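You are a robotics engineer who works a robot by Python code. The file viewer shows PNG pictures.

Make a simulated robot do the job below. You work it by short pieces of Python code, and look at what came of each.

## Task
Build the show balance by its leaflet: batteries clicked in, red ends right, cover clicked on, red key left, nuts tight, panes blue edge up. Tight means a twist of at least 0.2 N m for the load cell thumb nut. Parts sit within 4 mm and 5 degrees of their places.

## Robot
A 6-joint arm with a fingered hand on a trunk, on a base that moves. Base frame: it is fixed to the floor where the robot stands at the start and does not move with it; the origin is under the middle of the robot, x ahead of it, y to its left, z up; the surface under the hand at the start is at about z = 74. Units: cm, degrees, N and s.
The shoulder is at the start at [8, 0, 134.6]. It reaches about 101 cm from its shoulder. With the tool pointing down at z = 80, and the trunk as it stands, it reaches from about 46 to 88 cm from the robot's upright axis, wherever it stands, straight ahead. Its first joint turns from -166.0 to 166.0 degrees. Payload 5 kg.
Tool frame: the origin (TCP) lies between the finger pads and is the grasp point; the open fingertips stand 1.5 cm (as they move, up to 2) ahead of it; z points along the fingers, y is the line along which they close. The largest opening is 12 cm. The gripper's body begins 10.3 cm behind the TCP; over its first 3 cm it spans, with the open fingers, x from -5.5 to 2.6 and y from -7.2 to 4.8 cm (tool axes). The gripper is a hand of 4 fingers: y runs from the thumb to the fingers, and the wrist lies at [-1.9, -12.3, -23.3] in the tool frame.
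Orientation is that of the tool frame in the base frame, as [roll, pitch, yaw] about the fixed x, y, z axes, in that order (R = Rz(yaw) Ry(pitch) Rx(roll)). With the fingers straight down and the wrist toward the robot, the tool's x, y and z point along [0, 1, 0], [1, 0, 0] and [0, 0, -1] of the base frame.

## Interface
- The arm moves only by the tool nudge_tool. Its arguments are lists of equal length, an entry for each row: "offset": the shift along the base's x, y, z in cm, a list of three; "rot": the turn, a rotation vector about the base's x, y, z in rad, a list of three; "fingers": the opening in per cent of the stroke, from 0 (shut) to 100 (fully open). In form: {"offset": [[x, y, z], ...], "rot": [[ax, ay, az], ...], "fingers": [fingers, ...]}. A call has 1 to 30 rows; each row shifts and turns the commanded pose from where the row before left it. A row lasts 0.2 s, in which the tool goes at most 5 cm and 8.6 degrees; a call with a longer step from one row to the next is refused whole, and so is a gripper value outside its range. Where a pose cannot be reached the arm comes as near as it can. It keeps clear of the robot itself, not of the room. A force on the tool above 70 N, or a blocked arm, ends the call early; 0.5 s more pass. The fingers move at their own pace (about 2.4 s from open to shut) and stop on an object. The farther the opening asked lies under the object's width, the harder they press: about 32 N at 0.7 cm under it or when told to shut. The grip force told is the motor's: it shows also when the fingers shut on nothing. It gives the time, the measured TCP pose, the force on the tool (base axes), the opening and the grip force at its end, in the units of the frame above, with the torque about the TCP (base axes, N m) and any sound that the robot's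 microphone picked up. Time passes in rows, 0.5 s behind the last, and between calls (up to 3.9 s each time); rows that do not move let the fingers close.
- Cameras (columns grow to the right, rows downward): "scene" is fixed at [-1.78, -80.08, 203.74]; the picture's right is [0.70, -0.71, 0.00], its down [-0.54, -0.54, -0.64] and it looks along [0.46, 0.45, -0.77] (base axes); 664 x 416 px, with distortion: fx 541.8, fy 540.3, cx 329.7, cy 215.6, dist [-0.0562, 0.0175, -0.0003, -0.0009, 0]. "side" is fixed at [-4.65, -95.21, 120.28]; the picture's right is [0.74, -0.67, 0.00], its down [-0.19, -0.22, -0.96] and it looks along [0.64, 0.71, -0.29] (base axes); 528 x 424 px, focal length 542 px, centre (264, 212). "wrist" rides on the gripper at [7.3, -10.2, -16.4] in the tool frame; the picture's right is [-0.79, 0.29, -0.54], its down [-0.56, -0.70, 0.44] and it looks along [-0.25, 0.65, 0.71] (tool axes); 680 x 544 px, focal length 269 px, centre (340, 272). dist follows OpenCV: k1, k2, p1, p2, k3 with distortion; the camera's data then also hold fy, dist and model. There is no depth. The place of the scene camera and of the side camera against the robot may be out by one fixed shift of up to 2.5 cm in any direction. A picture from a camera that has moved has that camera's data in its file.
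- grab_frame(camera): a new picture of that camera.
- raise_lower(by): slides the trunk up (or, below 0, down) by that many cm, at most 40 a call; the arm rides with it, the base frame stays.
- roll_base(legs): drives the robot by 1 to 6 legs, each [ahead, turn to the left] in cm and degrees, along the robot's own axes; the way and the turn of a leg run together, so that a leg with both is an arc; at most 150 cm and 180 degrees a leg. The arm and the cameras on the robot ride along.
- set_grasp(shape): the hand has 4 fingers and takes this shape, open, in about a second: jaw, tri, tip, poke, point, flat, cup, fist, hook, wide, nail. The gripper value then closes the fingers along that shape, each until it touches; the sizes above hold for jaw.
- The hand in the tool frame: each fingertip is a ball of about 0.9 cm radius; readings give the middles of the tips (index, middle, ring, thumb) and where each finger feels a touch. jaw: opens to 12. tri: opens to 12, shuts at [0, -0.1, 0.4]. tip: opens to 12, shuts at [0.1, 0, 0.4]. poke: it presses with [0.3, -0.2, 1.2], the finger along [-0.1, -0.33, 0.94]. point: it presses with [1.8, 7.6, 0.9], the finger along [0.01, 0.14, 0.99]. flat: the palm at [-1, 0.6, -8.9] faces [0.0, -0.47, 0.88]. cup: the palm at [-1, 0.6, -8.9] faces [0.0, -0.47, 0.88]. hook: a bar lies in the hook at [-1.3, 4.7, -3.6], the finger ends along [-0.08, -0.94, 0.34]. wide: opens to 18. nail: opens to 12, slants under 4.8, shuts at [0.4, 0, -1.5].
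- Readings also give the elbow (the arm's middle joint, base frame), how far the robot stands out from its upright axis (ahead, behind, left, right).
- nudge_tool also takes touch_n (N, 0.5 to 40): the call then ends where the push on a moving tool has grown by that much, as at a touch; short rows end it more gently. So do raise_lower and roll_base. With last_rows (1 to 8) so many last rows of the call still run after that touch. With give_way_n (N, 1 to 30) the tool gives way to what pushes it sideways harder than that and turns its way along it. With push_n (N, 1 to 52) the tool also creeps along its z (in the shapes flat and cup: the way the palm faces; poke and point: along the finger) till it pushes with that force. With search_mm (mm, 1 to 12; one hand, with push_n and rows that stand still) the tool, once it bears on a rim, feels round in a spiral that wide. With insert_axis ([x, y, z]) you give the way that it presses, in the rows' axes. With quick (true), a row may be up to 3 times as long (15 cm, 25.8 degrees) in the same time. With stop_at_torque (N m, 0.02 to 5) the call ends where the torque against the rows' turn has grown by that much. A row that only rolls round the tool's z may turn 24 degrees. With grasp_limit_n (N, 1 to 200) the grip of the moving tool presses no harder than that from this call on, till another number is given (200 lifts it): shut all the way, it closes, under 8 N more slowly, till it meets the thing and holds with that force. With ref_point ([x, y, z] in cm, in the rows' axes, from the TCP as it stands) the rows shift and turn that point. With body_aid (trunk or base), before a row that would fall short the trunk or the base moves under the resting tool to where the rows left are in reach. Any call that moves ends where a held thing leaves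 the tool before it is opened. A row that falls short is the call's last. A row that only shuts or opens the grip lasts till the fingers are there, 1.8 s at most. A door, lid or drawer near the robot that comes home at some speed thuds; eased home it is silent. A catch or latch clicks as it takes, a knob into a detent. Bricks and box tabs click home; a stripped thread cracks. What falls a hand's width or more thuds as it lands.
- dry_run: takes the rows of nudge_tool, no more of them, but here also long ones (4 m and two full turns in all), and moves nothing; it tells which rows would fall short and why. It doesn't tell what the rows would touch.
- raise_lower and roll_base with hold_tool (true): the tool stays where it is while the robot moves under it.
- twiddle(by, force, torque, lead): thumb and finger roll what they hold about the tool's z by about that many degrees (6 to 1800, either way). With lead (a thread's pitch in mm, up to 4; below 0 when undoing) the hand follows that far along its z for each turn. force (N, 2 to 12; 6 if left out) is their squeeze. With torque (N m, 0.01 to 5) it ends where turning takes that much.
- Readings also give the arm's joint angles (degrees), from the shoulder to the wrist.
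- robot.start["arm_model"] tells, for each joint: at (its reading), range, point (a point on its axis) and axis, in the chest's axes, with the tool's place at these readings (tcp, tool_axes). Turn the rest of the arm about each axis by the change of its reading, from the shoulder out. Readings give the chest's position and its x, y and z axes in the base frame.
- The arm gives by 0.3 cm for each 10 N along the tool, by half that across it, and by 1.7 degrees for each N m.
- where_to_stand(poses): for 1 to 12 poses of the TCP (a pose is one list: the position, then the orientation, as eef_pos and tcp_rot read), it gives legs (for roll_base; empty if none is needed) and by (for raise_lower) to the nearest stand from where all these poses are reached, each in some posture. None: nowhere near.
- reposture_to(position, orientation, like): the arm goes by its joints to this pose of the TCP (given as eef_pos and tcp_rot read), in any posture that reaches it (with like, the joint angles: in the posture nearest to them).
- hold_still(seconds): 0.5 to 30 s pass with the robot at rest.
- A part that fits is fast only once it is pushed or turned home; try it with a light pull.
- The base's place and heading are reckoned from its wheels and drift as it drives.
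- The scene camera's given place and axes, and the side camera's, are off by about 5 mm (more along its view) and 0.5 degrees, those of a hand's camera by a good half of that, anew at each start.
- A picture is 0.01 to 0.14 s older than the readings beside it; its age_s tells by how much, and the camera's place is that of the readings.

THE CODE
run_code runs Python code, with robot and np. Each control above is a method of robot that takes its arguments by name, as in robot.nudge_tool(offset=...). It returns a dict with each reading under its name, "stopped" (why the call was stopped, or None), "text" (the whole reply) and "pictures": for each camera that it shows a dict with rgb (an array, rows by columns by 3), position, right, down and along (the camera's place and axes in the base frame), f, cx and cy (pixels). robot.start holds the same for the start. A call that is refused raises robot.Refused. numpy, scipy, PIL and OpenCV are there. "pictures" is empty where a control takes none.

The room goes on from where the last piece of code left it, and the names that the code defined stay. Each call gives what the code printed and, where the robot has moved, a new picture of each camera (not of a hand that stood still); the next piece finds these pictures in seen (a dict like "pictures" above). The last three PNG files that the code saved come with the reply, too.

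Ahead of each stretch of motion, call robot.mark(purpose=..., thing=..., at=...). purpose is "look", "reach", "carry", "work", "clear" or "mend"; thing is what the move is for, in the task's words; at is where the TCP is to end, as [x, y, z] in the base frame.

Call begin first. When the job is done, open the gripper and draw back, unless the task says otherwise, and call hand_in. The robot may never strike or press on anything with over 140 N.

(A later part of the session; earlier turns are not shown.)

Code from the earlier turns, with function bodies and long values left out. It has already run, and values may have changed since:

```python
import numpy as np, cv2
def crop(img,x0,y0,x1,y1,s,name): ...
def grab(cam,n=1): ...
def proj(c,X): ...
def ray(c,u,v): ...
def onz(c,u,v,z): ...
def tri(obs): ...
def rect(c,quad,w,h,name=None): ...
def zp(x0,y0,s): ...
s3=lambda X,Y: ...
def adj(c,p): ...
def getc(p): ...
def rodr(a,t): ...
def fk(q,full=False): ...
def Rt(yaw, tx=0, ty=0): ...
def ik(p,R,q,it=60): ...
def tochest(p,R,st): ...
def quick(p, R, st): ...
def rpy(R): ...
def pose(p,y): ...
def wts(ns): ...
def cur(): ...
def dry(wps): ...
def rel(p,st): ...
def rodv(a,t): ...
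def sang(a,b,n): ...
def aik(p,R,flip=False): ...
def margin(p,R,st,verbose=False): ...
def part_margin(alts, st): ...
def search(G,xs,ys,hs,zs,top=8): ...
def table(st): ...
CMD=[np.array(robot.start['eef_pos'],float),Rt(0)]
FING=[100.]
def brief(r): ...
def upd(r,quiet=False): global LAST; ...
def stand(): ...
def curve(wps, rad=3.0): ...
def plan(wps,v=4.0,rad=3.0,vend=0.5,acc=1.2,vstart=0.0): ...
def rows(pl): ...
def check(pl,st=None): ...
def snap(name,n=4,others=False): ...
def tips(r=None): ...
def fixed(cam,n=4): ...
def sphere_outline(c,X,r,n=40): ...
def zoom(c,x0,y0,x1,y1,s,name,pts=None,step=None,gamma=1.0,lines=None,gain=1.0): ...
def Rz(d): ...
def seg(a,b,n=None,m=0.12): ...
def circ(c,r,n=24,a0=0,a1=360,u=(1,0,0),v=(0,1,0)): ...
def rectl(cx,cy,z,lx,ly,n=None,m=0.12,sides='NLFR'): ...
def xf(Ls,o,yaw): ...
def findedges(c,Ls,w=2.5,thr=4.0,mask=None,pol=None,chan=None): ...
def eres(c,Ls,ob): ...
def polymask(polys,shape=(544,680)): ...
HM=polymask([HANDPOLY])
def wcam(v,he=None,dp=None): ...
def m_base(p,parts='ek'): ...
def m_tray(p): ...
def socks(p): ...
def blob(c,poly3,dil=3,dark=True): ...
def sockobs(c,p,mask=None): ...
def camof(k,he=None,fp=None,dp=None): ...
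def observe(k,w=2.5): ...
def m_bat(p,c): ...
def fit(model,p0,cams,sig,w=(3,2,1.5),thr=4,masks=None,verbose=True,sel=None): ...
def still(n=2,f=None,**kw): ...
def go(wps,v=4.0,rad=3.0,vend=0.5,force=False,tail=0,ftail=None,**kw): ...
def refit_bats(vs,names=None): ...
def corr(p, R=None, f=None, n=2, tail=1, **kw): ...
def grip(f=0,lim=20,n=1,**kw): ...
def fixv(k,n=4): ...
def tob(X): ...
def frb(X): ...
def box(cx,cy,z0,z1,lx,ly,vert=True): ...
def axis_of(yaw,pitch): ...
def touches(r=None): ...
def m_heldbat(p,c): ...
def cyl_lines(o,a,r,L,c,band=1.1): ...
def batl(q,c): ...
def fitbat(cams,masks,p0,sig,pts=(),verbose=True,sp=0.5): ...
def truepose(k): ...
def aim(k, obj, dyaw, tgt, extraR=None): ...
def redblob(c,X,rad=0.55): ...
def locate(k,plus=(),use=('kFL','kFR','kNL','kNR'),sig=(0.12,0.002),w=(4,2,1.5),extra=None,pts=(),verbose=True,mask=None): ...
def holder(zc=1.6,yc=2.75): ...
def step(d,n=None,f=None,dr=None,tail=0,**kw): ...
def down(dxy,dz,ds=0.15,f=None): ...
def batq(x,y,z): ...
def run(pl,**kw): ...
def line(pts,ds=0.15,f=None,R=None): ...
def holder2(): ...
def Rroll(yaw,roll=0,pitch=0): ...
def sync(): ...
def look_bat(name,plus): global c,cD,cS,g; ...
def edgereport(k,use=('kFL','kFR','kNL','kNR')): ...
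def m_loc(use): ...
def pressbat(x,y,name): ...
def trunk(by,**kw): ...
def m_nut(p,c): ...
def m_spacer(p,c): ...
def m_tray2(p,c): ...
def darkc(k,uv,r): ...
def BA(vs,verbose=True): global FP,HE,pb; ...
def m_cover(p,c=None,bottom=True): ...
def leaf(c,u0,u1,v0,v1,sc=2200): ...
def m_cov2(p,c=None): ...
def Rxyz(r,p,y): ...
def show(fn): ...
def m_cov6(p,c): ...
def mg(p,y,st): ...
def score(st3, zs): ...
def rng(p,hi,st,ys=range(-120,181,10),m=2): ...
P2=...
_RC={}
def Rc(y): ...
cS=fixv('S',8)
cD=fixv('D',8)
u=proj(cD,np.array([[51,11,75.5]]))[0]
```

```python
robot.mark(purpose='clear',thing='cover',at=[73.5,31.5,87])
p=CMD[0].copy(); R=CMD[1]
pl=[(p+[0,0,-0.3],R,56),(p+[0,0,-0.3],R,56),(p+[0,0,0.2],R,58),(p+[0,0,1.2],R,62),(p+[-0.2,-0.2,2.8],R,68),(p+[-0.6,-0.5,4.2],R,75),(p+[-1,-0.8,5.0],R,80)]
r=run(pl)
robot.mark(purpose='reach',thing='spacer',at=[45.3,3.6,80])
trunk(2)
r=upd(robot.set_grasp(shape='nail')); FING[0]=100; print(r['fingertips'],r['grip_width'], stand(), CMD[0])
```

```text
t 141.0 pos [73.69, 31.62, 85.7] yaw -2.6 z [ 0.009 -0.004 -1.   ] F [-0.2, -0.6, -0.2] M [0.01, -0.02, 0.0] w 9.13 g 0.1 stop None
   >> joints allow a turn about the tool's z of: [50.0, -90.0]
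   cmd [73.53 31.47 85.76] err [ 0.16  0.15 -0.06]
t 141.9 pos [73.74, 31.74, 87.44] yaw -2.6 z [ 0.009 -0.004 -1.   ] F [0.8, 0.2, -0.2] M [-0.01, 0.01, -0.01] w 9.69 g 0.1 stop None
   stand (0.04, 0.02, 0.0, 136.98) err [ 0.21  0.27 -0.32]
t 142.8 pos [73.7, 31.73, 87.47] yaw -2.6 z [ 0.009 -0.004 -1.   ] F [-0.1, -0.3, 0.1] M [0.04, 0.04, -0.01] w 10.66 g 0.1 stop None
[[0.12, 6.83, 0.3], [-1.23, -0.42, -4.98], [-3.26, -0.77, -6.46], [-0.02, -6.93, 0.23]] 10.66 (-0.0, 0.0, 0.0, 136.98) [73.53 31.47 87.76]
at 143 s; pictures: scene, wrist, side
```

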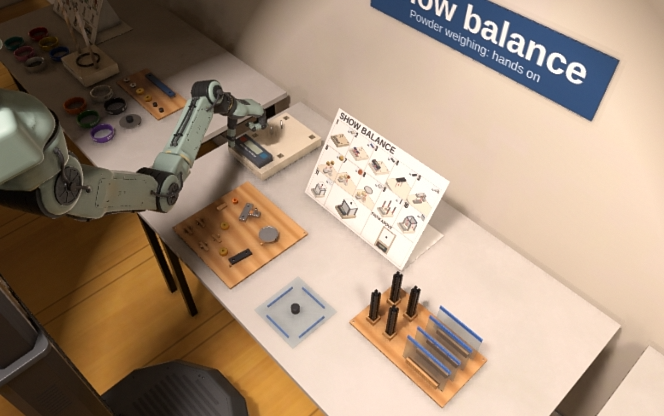

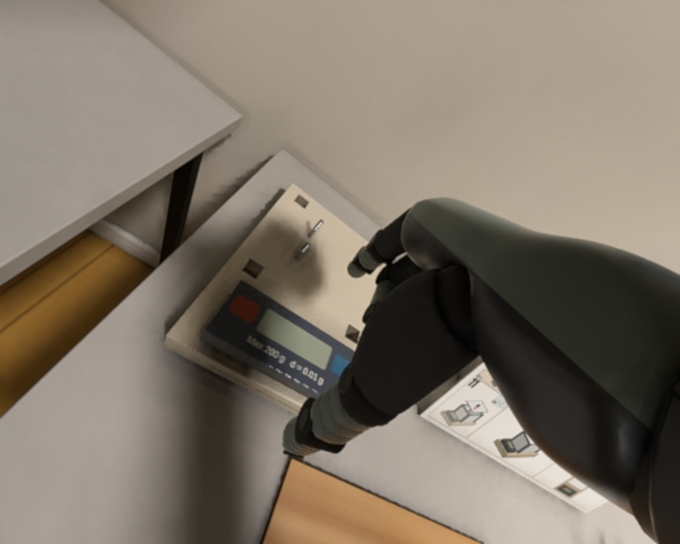

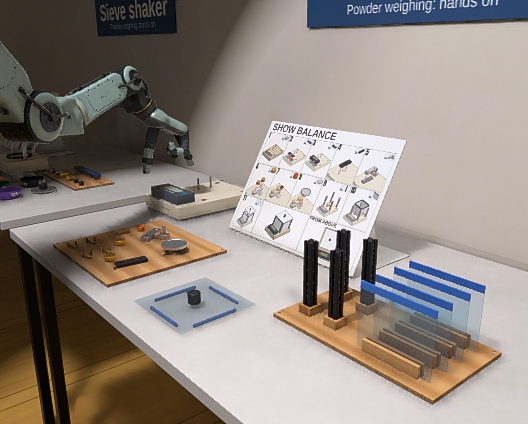

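```python
snap('cov_done')
r=go([(np.array([60,18,86.5]),Rt(45),60),(np.array([47,5.5,82.5]),Rt(79),29),(np.array([45.4,3.63,79.2]),Rt(81),28)],v=4.5,rad=4,tail=1)
print(r['fingertips'],r['grip_width'])
snap('sp_hover'); c=camof('sp_hover'); cD=fixv('D'); cS=fixv('S')
u=proj(c,np.array([[45.3,3.6,75.75]]))[0]
ps0=[45.34,3.63,75.75,-9,6.9,2.1,4.42,0.33]
zoom(c,u[0]-100,u[1]-100,u[0]+100,u[1]+80,6,'/tmp/a.png',gamma=0.6,lines=m_spacer(ps0,c))
u=proj(cD,np.array([[45.3,3.6,78]]))[0]; zoom(cD,u[0]-50,u[1]-50,u[0]+50,u[1]+30,11,'/tmp/b.png',gamma=0.7)
```

```text
rows 16 min margin 6.5 at 12; every row is in reach
t 148.8 pos [45.4, 3.61, 79.02] yaw 80.9 z [ 0.005  0.001 -1.   ] F [0.5, 0.2, 0.1] M [0.02, -0.02, -0.03] w 3.41 g 0.0 stop None
   >> joints allow a turn about the tool's z of: [70.0, -20.0]
   cmd [45.4   3.63 79.2 ] err [ 0.   -0.02 -0.18]
[[0.42, 2.61, -1.49], [-1.17, -0.53, -5.6], [-3.26, -0.77, -6.46], [0.36, -2.69, -1.65]] 3.41
at 149 s; pictures: scene, wrist, side, a.png, b.png
```

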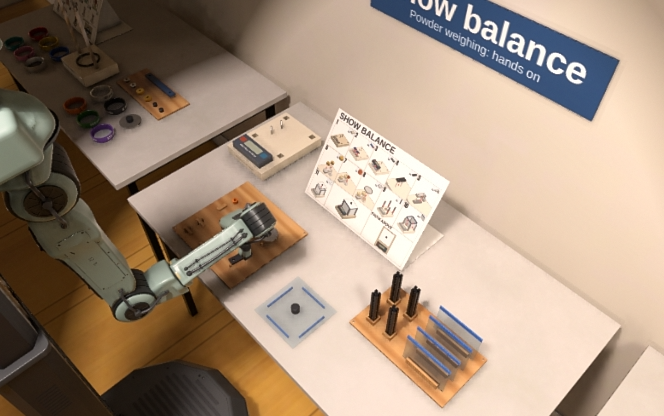

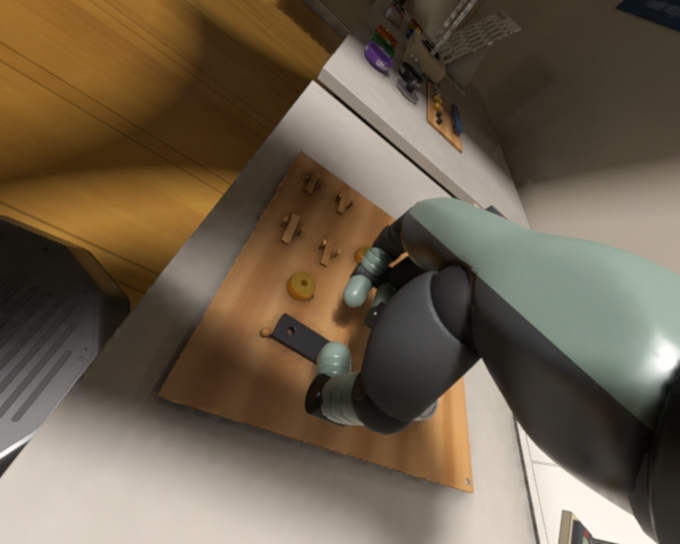

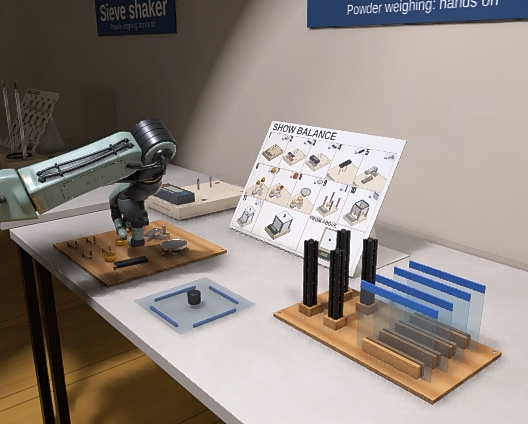

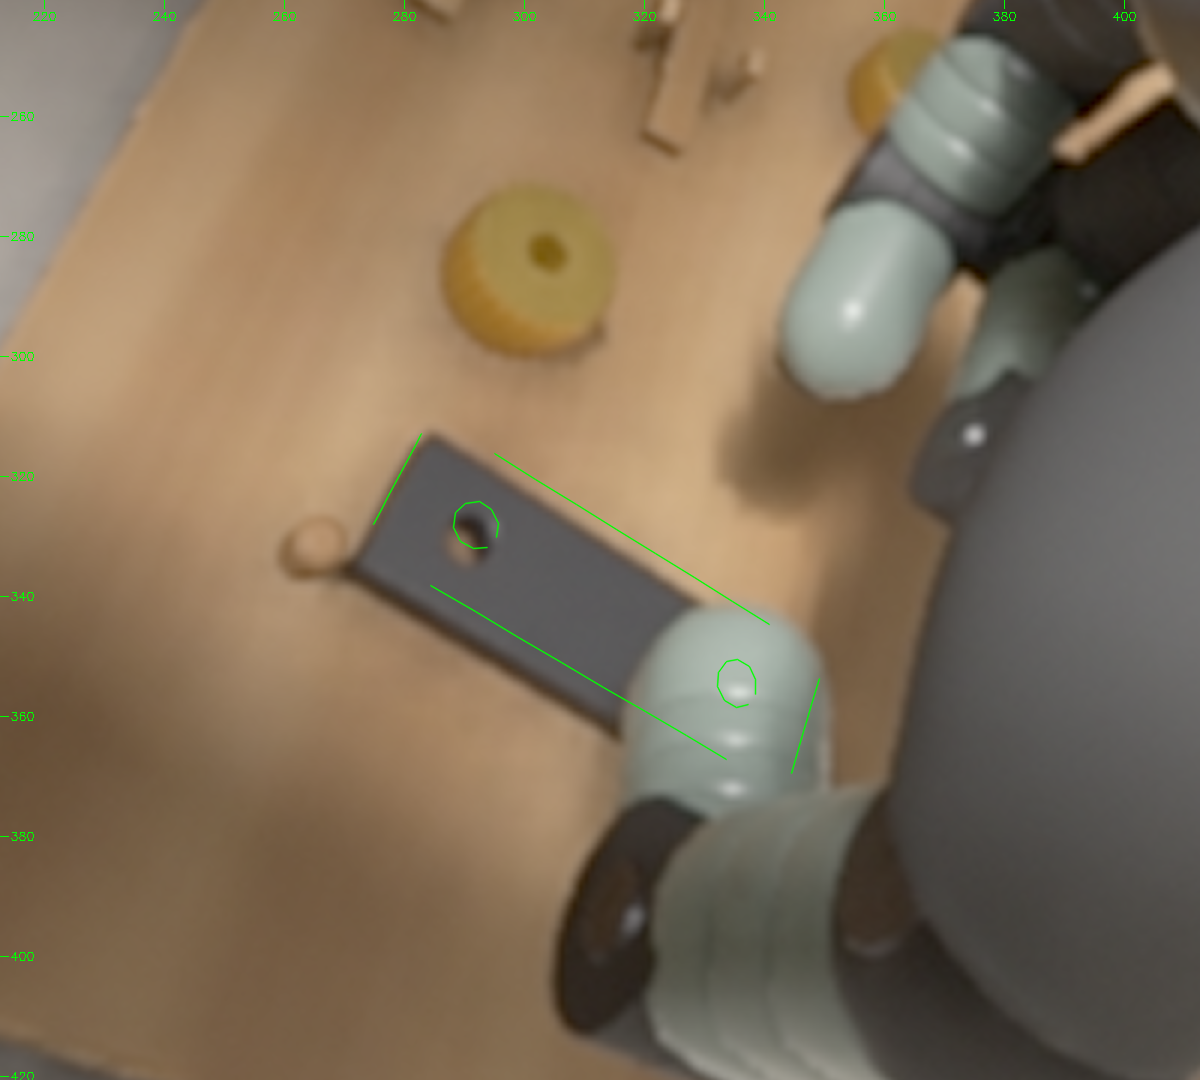

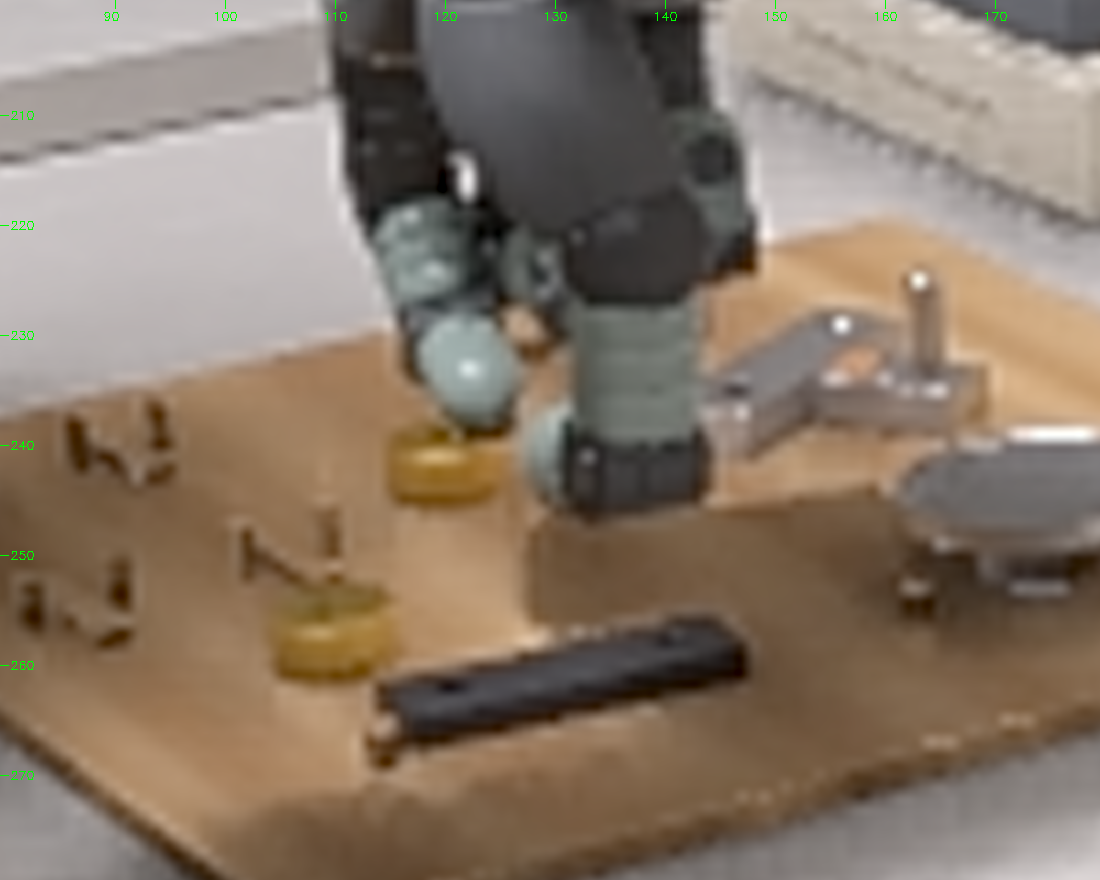

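```python
def m_sp(p,c):
    x,y,z,yaw,L,W,ph,rh,H=p
    Ls=rectl(0,0,0,L,W,n=10,m=0.08,sides='NL')+rectl(0,0,-H,L,W,n=10,m=0.08,sides='R')+rectl(0,0,0,L,W,n=10,m=0.08,sides='R')+[circ([-ph/2,0,0],rh,13)[:-1]]
    return xf(Ls,[x,y,z],yaw)
NM=polymask([[(314,340),(355,335),(360,380),(300,380)],[(255,324),(274,324),(272,340),(255,340)]])
print(NM.dtype,NM.mean(),HM.mean())
ps=fit(m_sp,[45.3,3.45,75.72,-9,6.9,2.1,4.42,0.33,0.8],[c],[0.4,0.4,0.03,3,0.3,0.2,0,0.05,0.1],masks=[NM],w=(3,2,1.5))
u=proj(c,np.array([[45.3,3.6,75.75]]))[0]
zoom(c,255,300,345,375,13,'/tmp/a.png',gamma=0.55,lines=m_sp(ps,c))
pn=fit(m_nut,[42.8,8.15,76.24,1.2,0.3],[c],[0.4,0.4,0.03,0.1,0.1])
zoom(c,275,260,330,310,16,'/tmp/b.png',gamma=0.8,lines=m_nut(pn,c))
```

```text
uint8 0.00689878892733564 0.20873161764705883
fit [45.305  3.388 75.72  -9.725  6.973  2.158  4.42   0.322  0.626] sd [0.023 0.022 0.03  0.477 0.05  0.027 0.    0.012 0.056] n [32] med [0.1]
fit [42.865  8.052 76.24   1.216  0.299] sd [0.016 0.025 0.03  0.011 0.017] n [30] med [0.25]
at 149 s; pictures: a.png, b.png
```

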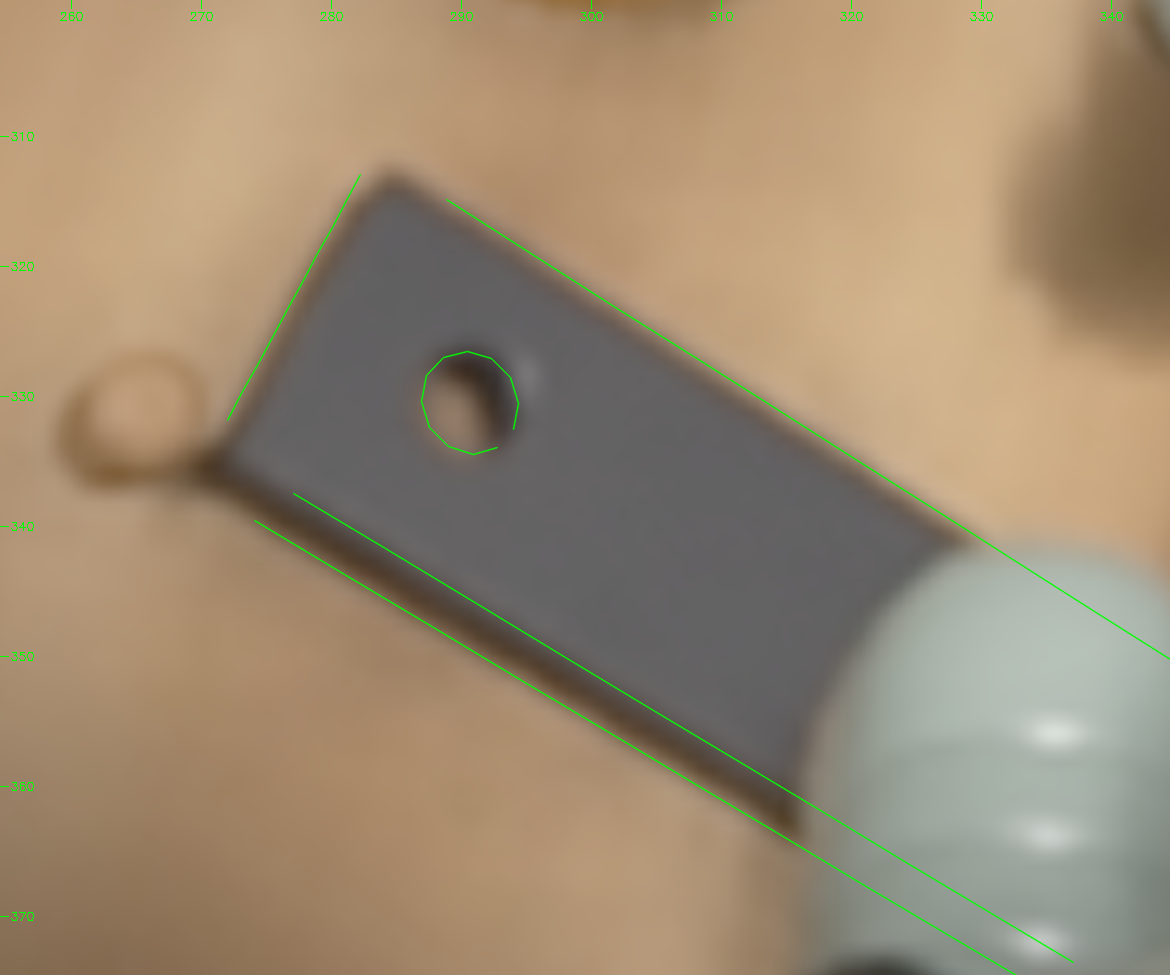

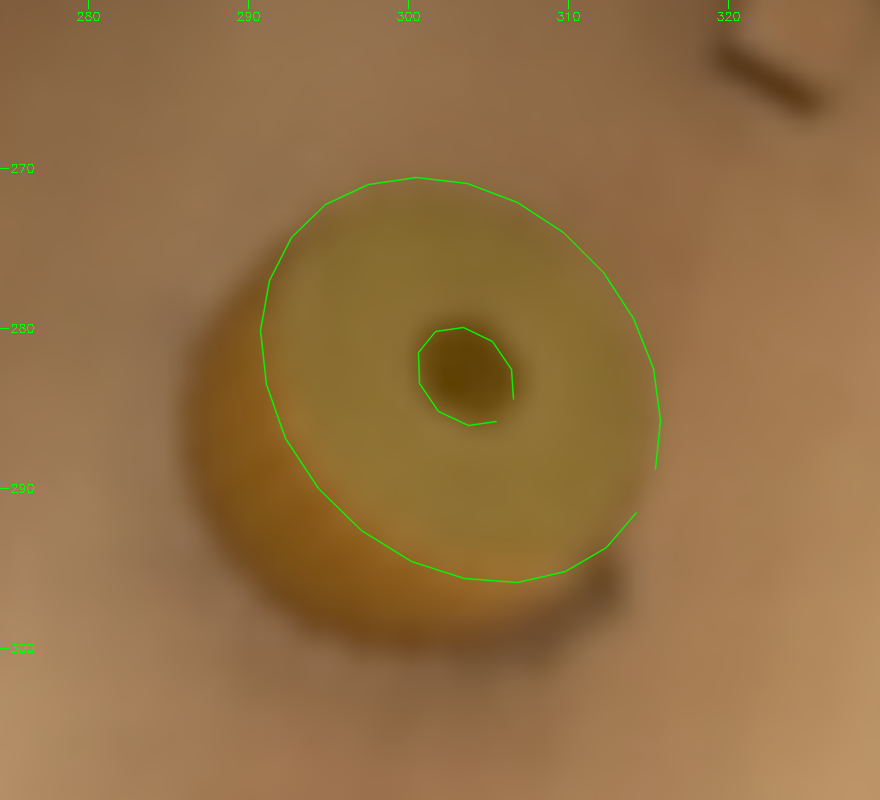

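```python
R=Rt(80.5); tp=np.array([45.32,3.45,0])-R@np.array([0.39,-0.04,0])
pl=plan([(np.array([tp[0],tp[1],77.3]),R,28),(np.array([tp[0],tp[1],75.5]),R,28)],v=1.5,rad=1,vend=0.4)
r=run(pl,touch_n=3) if False else run(pl)
r=run(step([0,0,-1.6],n=8),touch_n=2)
print(r['fingertips'],r['touch'] if 'touch' in r else None)
snap('sp_low'); c=camof('sp_low'); cD=fixv('D')
zoom(c,230,230,430,410,6,'/tmp/a.png',gamma=0.6,lines=m_sp(ps,c))
u=proj(cD,np.array([[45.3,3.6,76]]))[0]; zoom(cD,u[0]-40,u[1]-40,u[0]+40,u[1]+20,13,'/tmp/b.png',gamma=0.7)
```

```text
t 150.0 pos [45.71, 3.48, 75.25] yaw 80.5 z [-0. -0. -1.] F [-0.4, 0.4, -0.1] M [0.01, -0.04, -0.02] w 3.43 g 0.1 stop None
   >> joints allow a turn about the tool's z of: [70.0, -30.0]
   cmd [45.71  3.43 75.5 ] err [-0.    0.05 -0.25]
t 152.1 pos [45.71, 3.55, 74.14] yaw 80.5 z [ 0.     0.002 -1.   ] F [-0.2, 0.3, 2.7] M [0.02, -0.01, 0.0] w 3.41 g 0.1 stop stopped in row 8: the force on the tool changed by as much as was asked; the commanded pose now lies on the row's line, as far along as the tool got
   >> touch: [[0.77, 2.01, -0.64], -, -, -]
   >> joints allow a turn about the tool's z of: [70.0, -30.0]
   >> stopped in row 8: the force on the tool changed by as much as was asked; the commanded pose now lies on the row's line, as far along as the tool got
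[[0.25, 2.56, -1.47], [-1.23, -0.39, -5.62], [-3.26, -0.77, -6.46], [0.36, -2.69, -1.65]] [[0.77, 2.01, -0.64], None, None, None]
at 152 s; pictures: scene, wrist, side, a.png, b.png
```

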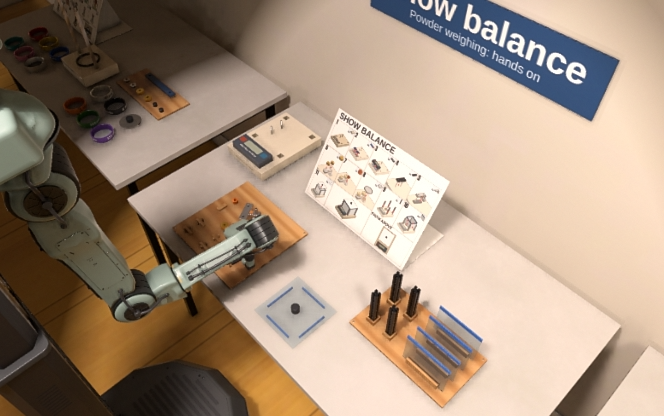

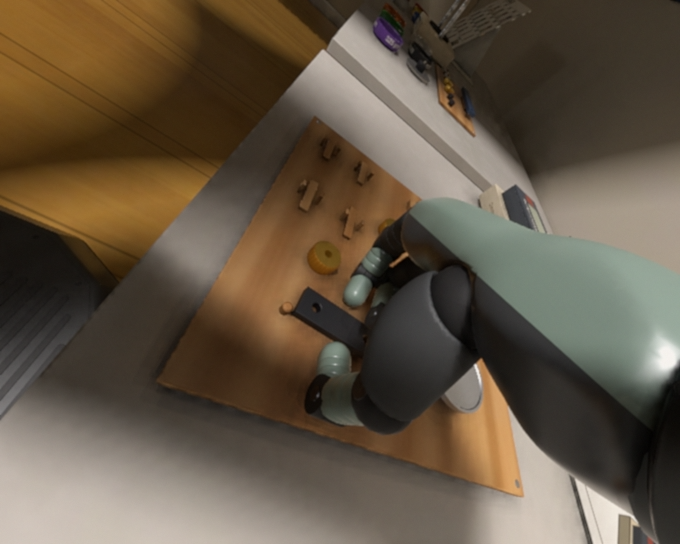

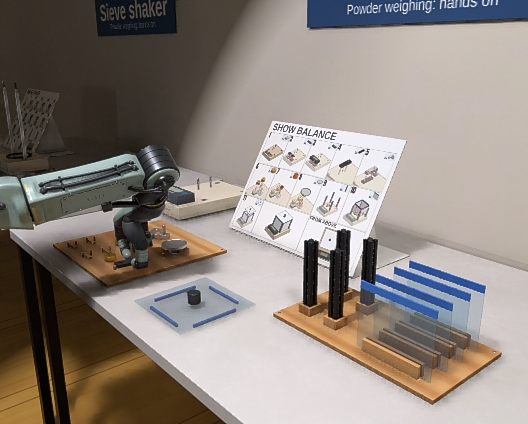

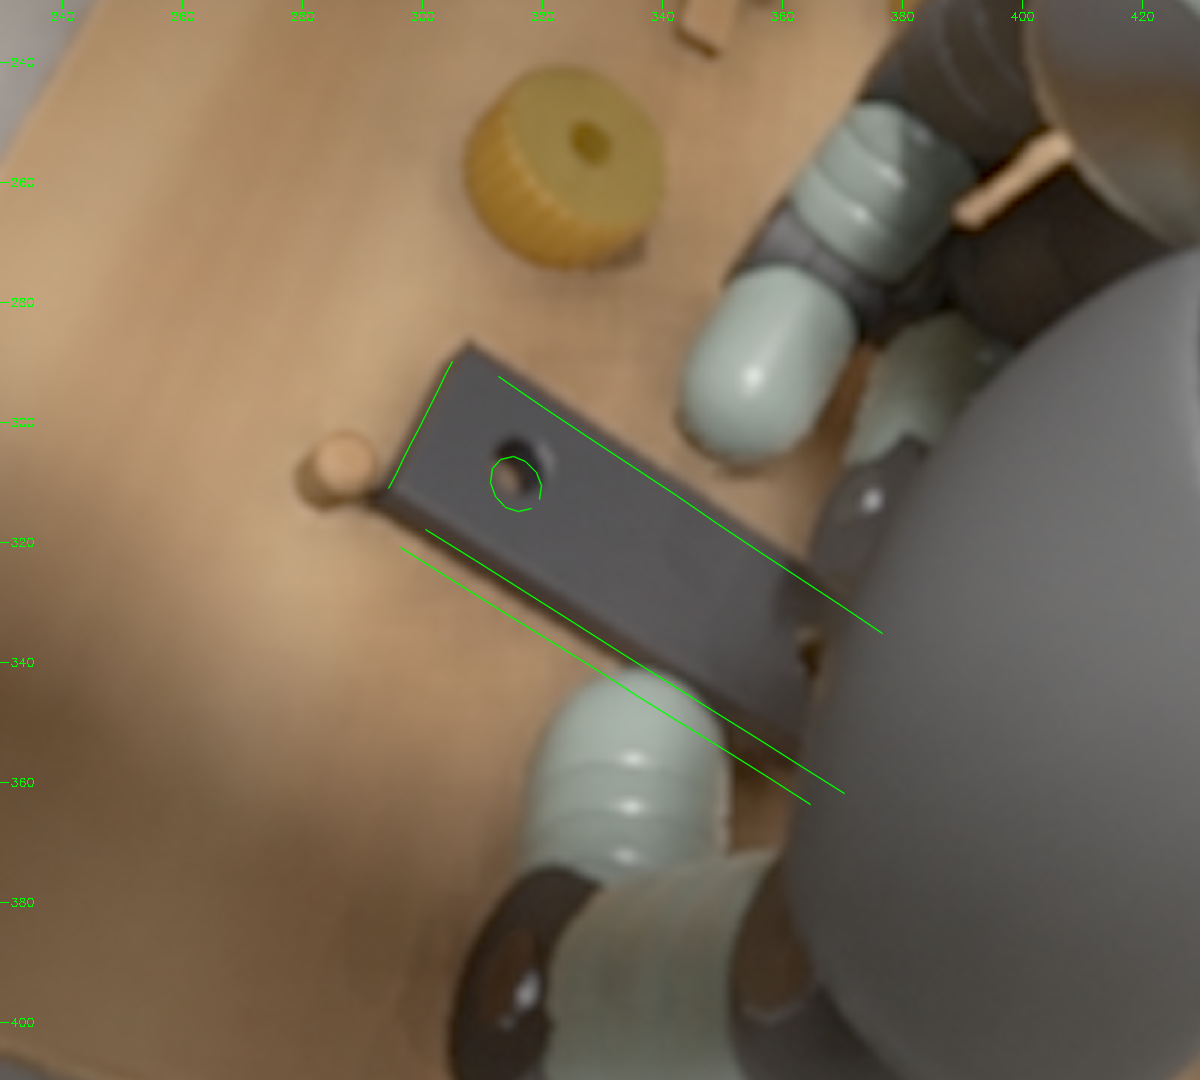

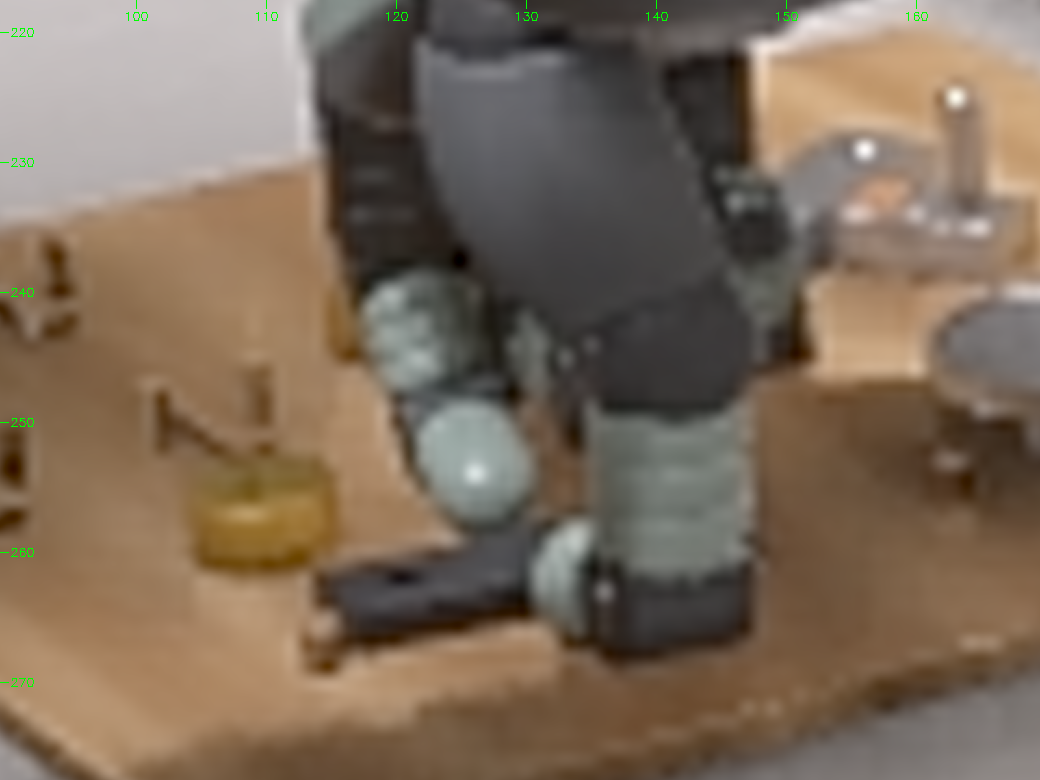

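```python
r=still(3,0,grasp_limit_n=6,push_n=3)
print(r['fingertips']); sync()
snap('sp_grip'); c=camof('sp_grip')
zoom(c,270,260,400,390,9,'/tmp/a.png',gamma=0.6)
```

```text
t 153.9 pos [45.61, 3.52, 74.22] yaw 80.4 z [ 0.     0.002 -1.   ] F [-0.7, -0.3, 4.1] M [-0.01, 0.02, -0.02] w 1.84 g 5.7 stop None
   >> mean force: [-0.15, 0.06, 1.93]
   >> touch: [[0.45, 1.06, -1.1], -, -, [0.27, -1.29, -1.38]]
   >> joints allow a turn about the tool's z of: [70.0, -30.0]
[[0.36, 1.61, -1.51], [-1.17, -0.42, -6.61], [-3.31, -0.76, -7.41], [0.3, -1.98, -1.78]]
at 154 s; pictures: scene, wrist, side, a.png
```

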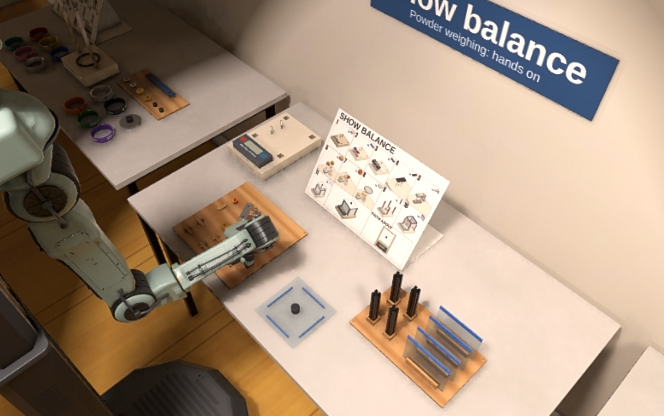

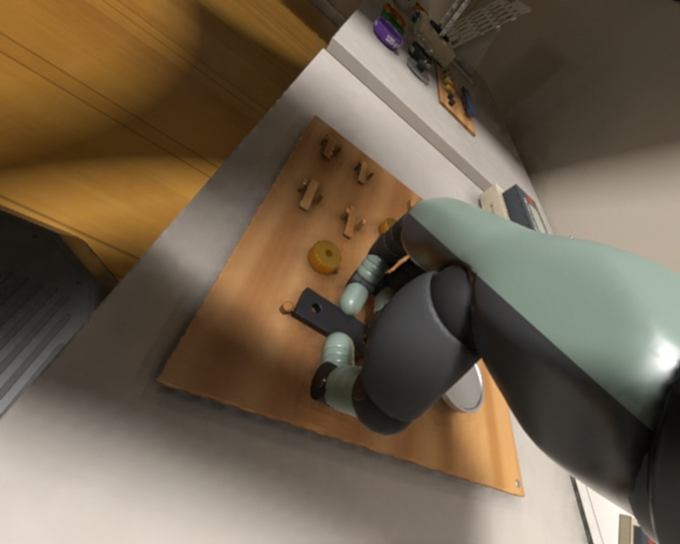

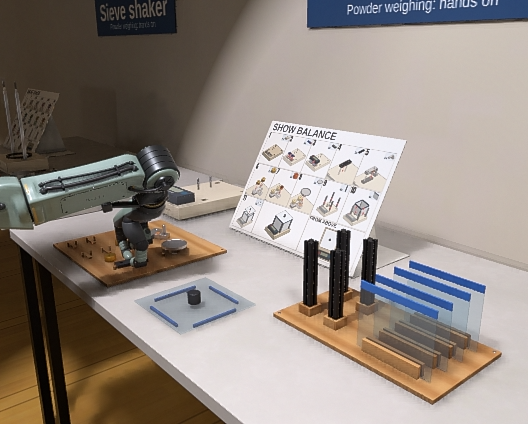

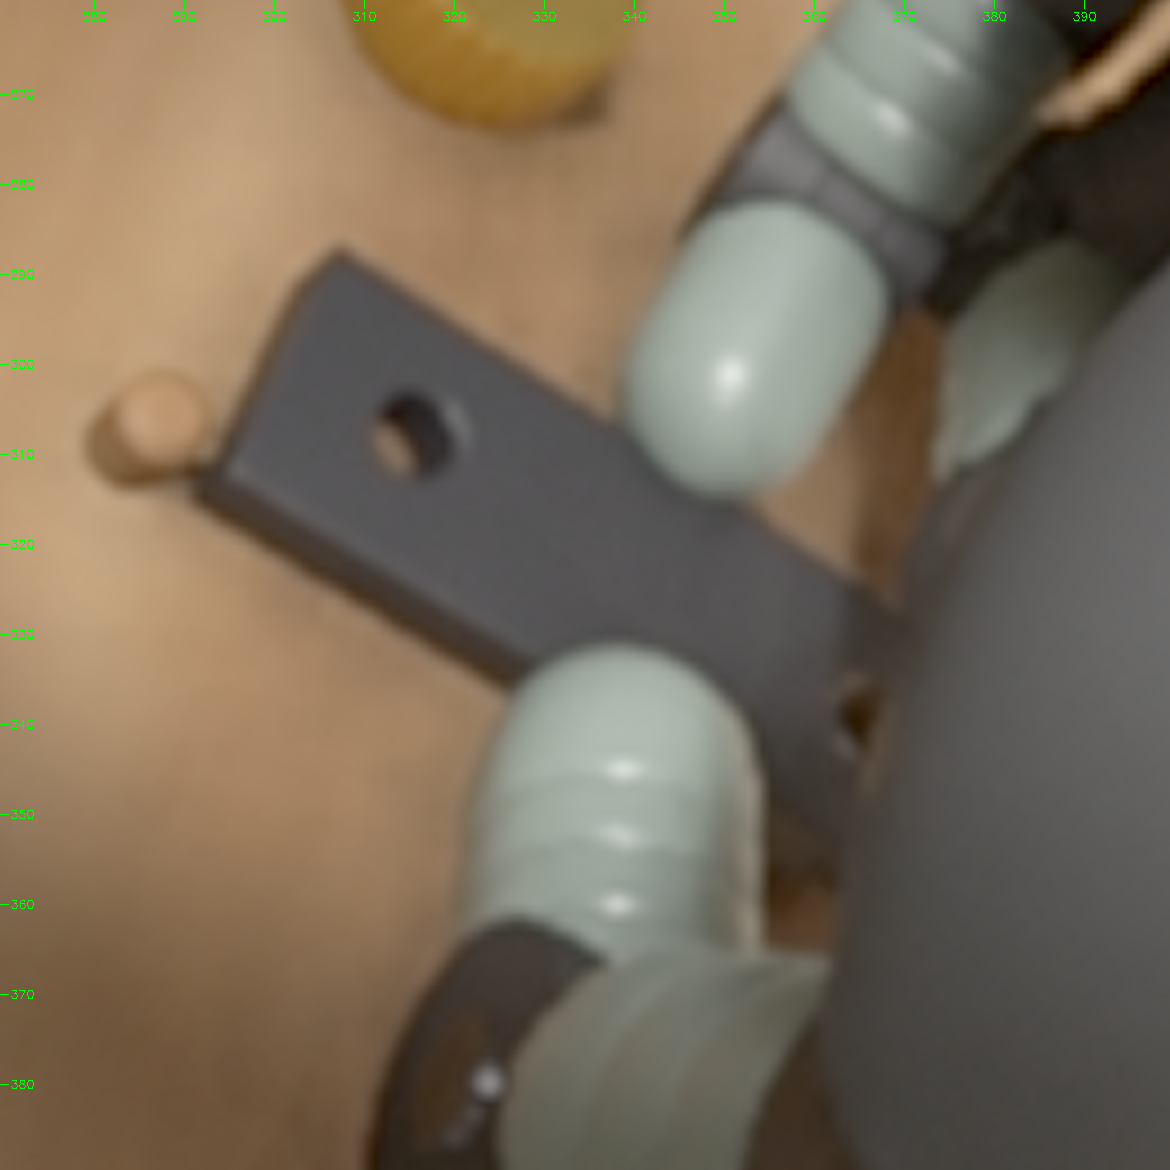

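```python
robot.mark(purpose='carry',thing='spacer',at=[87.7,35,80])
r=run(step([0,0,0.8],n=2)+[(CMD[0]+[0,0,0.8+0.8*k],CMD[1],0) for k in(1,2,3)])
print(r['fingertips'])
snap('sp_lift'); c=camof('sp_lift'); cD=fixv('D')
zoom(c,270,260,400,390,9,'/tmp/a.png',gamma=0.6)
u=proj(cD,np.array([[45.3,3.6,78]]))[0]; zoom(cD,u[0]-40,u[1]-30,u[0]+40,u[1]+30,13,'/tmp/b.png',gamma=0.7)
```

```text
t 155.4 pos [45.68, 3.51, 77.28] yaw 80.5 z [-0. -0. -1.] F [0.1, -0.6, 0.7] M [0.04, 0.03, 0.0] w 1.49 g 5.7 stop None
   >> touch: [[0.46, 0.88, -1.2], -, -, [0.36, -1.33, -1.25]]
   >> joints allow a turn about the tool's z of: [70.0, -20.0]
   cmd [45.61  3.52 77.42] err [ 0.07 -0.01 -0.14]
[[0.37, 1.62, -1.34], [-1.18, -0.23, -6.83], [-3.31, -0.46, -7.83], [0.31, -2.06, -1.63]]
at 155 s; pictures: scene, wrist, side, a.png, b.png
```

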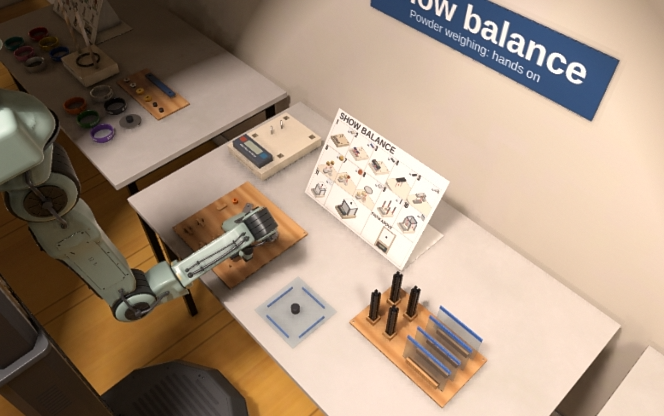

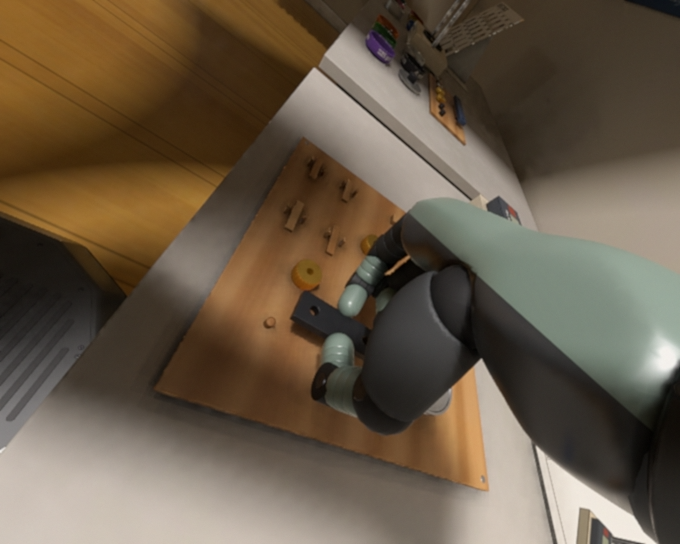

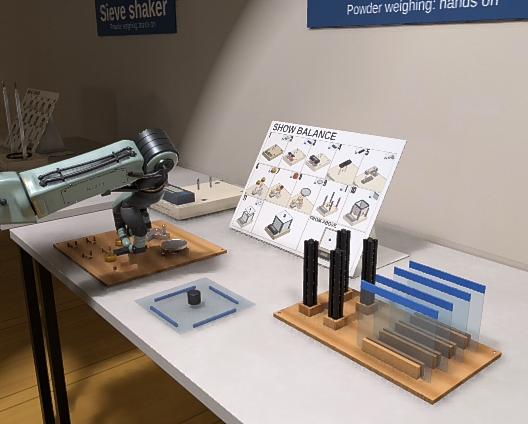

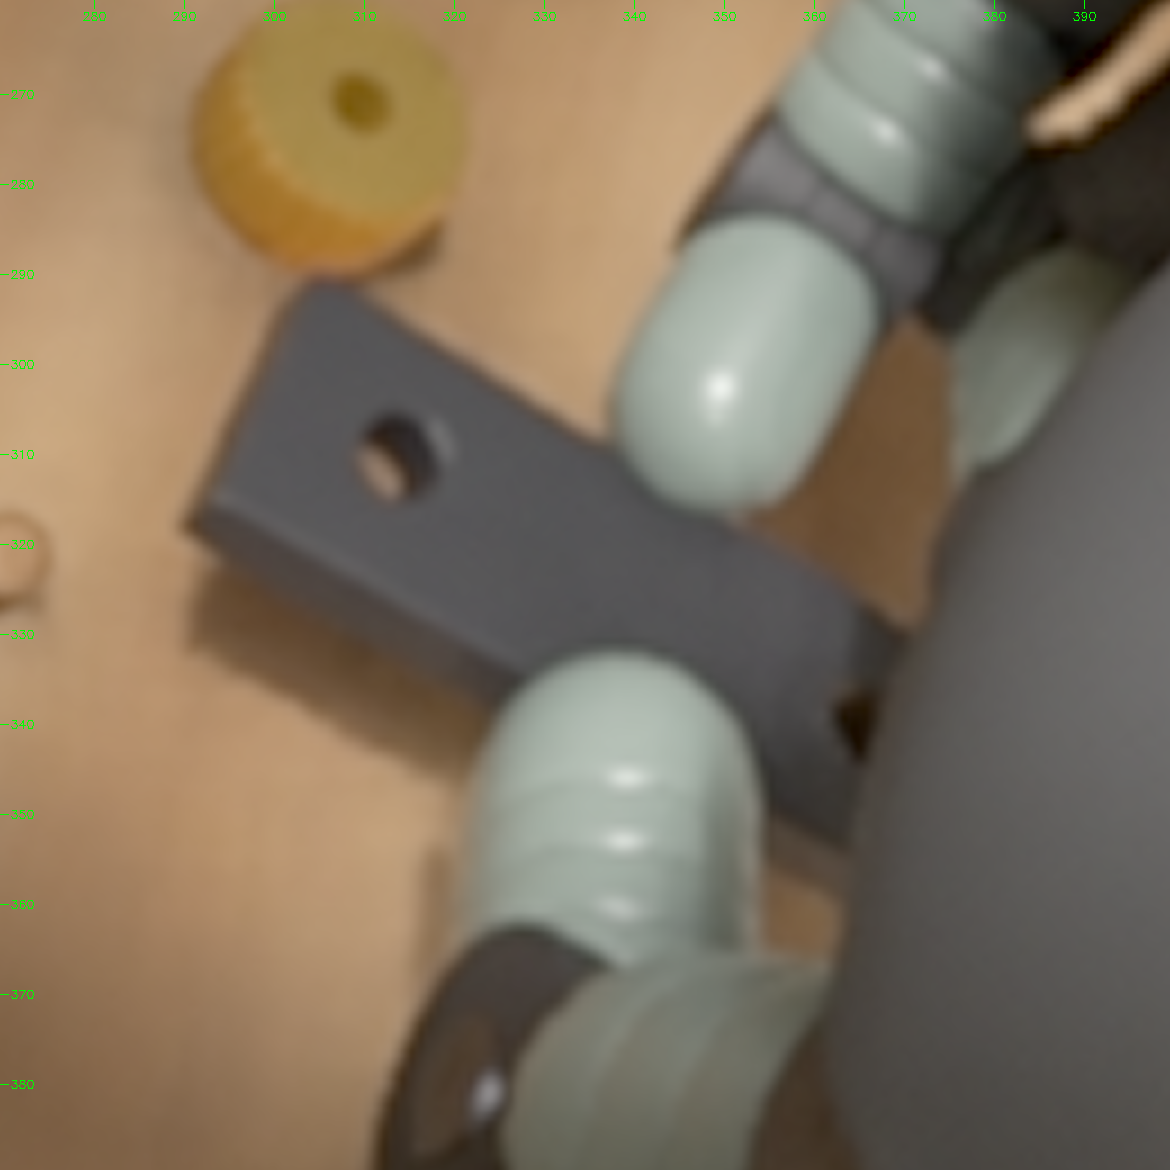

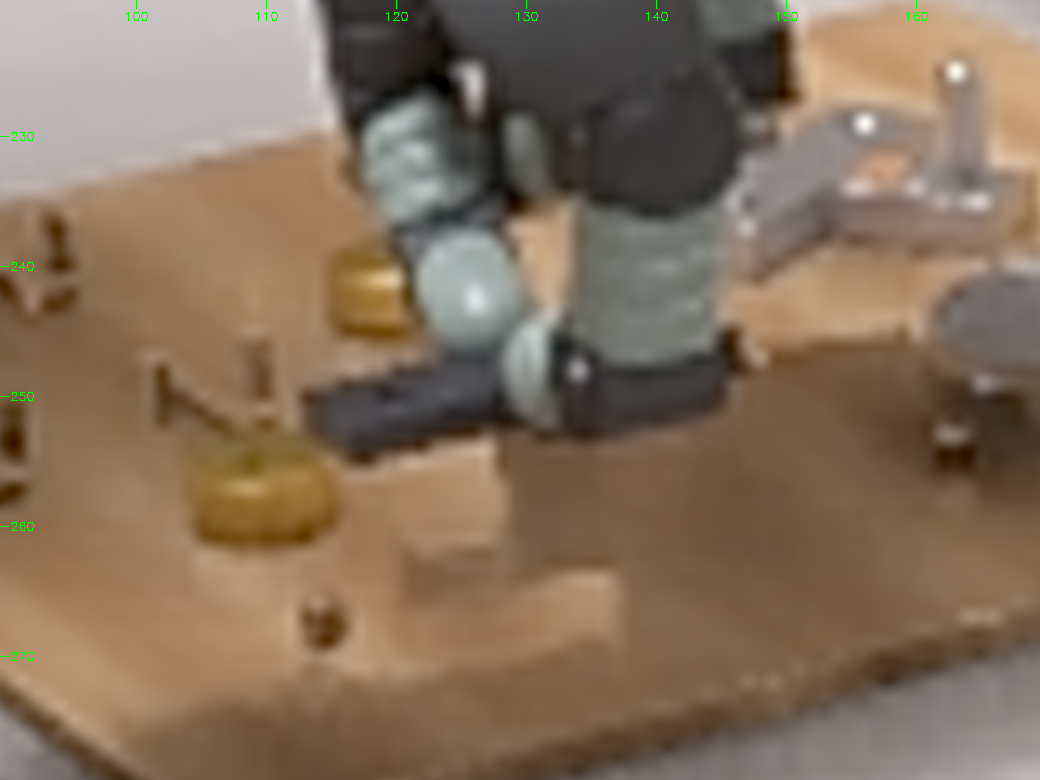

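```python
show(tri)
Xl=tri([(cS,338.5,108.5),(cD,272.5,121.5)]) if True else None
print('leaflet top left',Xl)
```

```text
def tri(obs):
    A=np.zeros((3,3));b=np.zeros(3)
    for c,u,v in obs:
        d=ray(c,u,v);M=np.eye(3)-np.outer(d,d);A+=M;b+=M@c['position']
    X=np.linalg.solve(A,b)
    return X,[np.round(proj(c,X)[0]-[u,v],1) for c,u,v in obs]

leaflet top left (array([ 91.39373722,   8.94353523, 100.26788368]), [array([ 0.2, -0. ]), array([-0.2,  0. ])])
at 155 s; pictures: none, as the robot has not moved
```

```python
Rs=Rt(86)
r=go([(np.array([46.5,5,82.5]),Rt(80),0),(np.array([56,20,85]),Rt(83),0),(np.array([66.0,35.2,84.0]),Rs,0)],v=3.5,rad=4)
r=upd(robot.roll_base(legs=[[22,0]])); print(r['text']); print(stand()); sync()
snap('sp_over'); cD=fixv('D'); cS=fixv('S')
```

```text
rows 15 min margin 6.3 at 2; every row is in reach
t 158.9 pos [66.01, 35.18, 83.81] yaw 86.0 z [-0.002  0.    -1.   ] F [0.1, -1.1, 0.9] M [0.01, 0.04, -0.01] w 1.52 g 5.9 stop None
   >> touch: [[0.33, 0.79, -1.12], -, -, [0.37, -1.41, -1.24]]
   >> joints allow a turn about the tool's z of: [150.0, -20.0]
   cmd [66.  35.2 84. ] err [ 0.01 -0.02 -0.19]
t 160.5 pos [87.82, 35.4, 83.61] yaw 86.1 z [-0.003  0.002 -1.   ] F [1.1, 1.3, -0.8] M [-0.02, 0.06, 0.0] w 1.53 g 6.1 stop None
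   >> touch: [[0.18, 0.89, -0.97], -, -, [0.27, -1.43, -1.16]]
time_s: 160.5
eef_pos: [87.82, 35.4, 83.61]
tcp_rot: [179.9, -0.2, 176.1]
force: [1.1, 1.3, -0.8]
moment: [-0.02, 0.06, 0.0]
grip_width: 1.53
grasp_force: 6.1
shape: nail
fingertips: [[0.44, 1.48, -1.44], [-1.18, -0.23, -6.83], [-3.31, -0.46, -7.83], [0.36, -2.12, -1.62]]
touch: [[0.18, 0.89, -0.97], -, -, [0.27, -1.43, -1.16]]
joint angles: [-21.1, 40.4, 0.0, 53.7, 34.0, -78.7, -67.1]
elbow: [57.01, 10.47, 108.73]
trunk travel left (down, up): [-64.9, 19.1]
robot x, y, heading: [21.59, 0.19, 0.2]
stands out: [72.8, 29.6, 42.1, 33.8]
chest position: [22.0, -0.07, 136.9]
chest axes: [[1.0, 0.0012, -0.0025], [-0.0012, 1.0, -0.0001], [0.0025, 0.0001, 1.0]]
(22.0, -0.07, 0.2, 136.9)
at 160 s; pictures: scene, wrist, side
```

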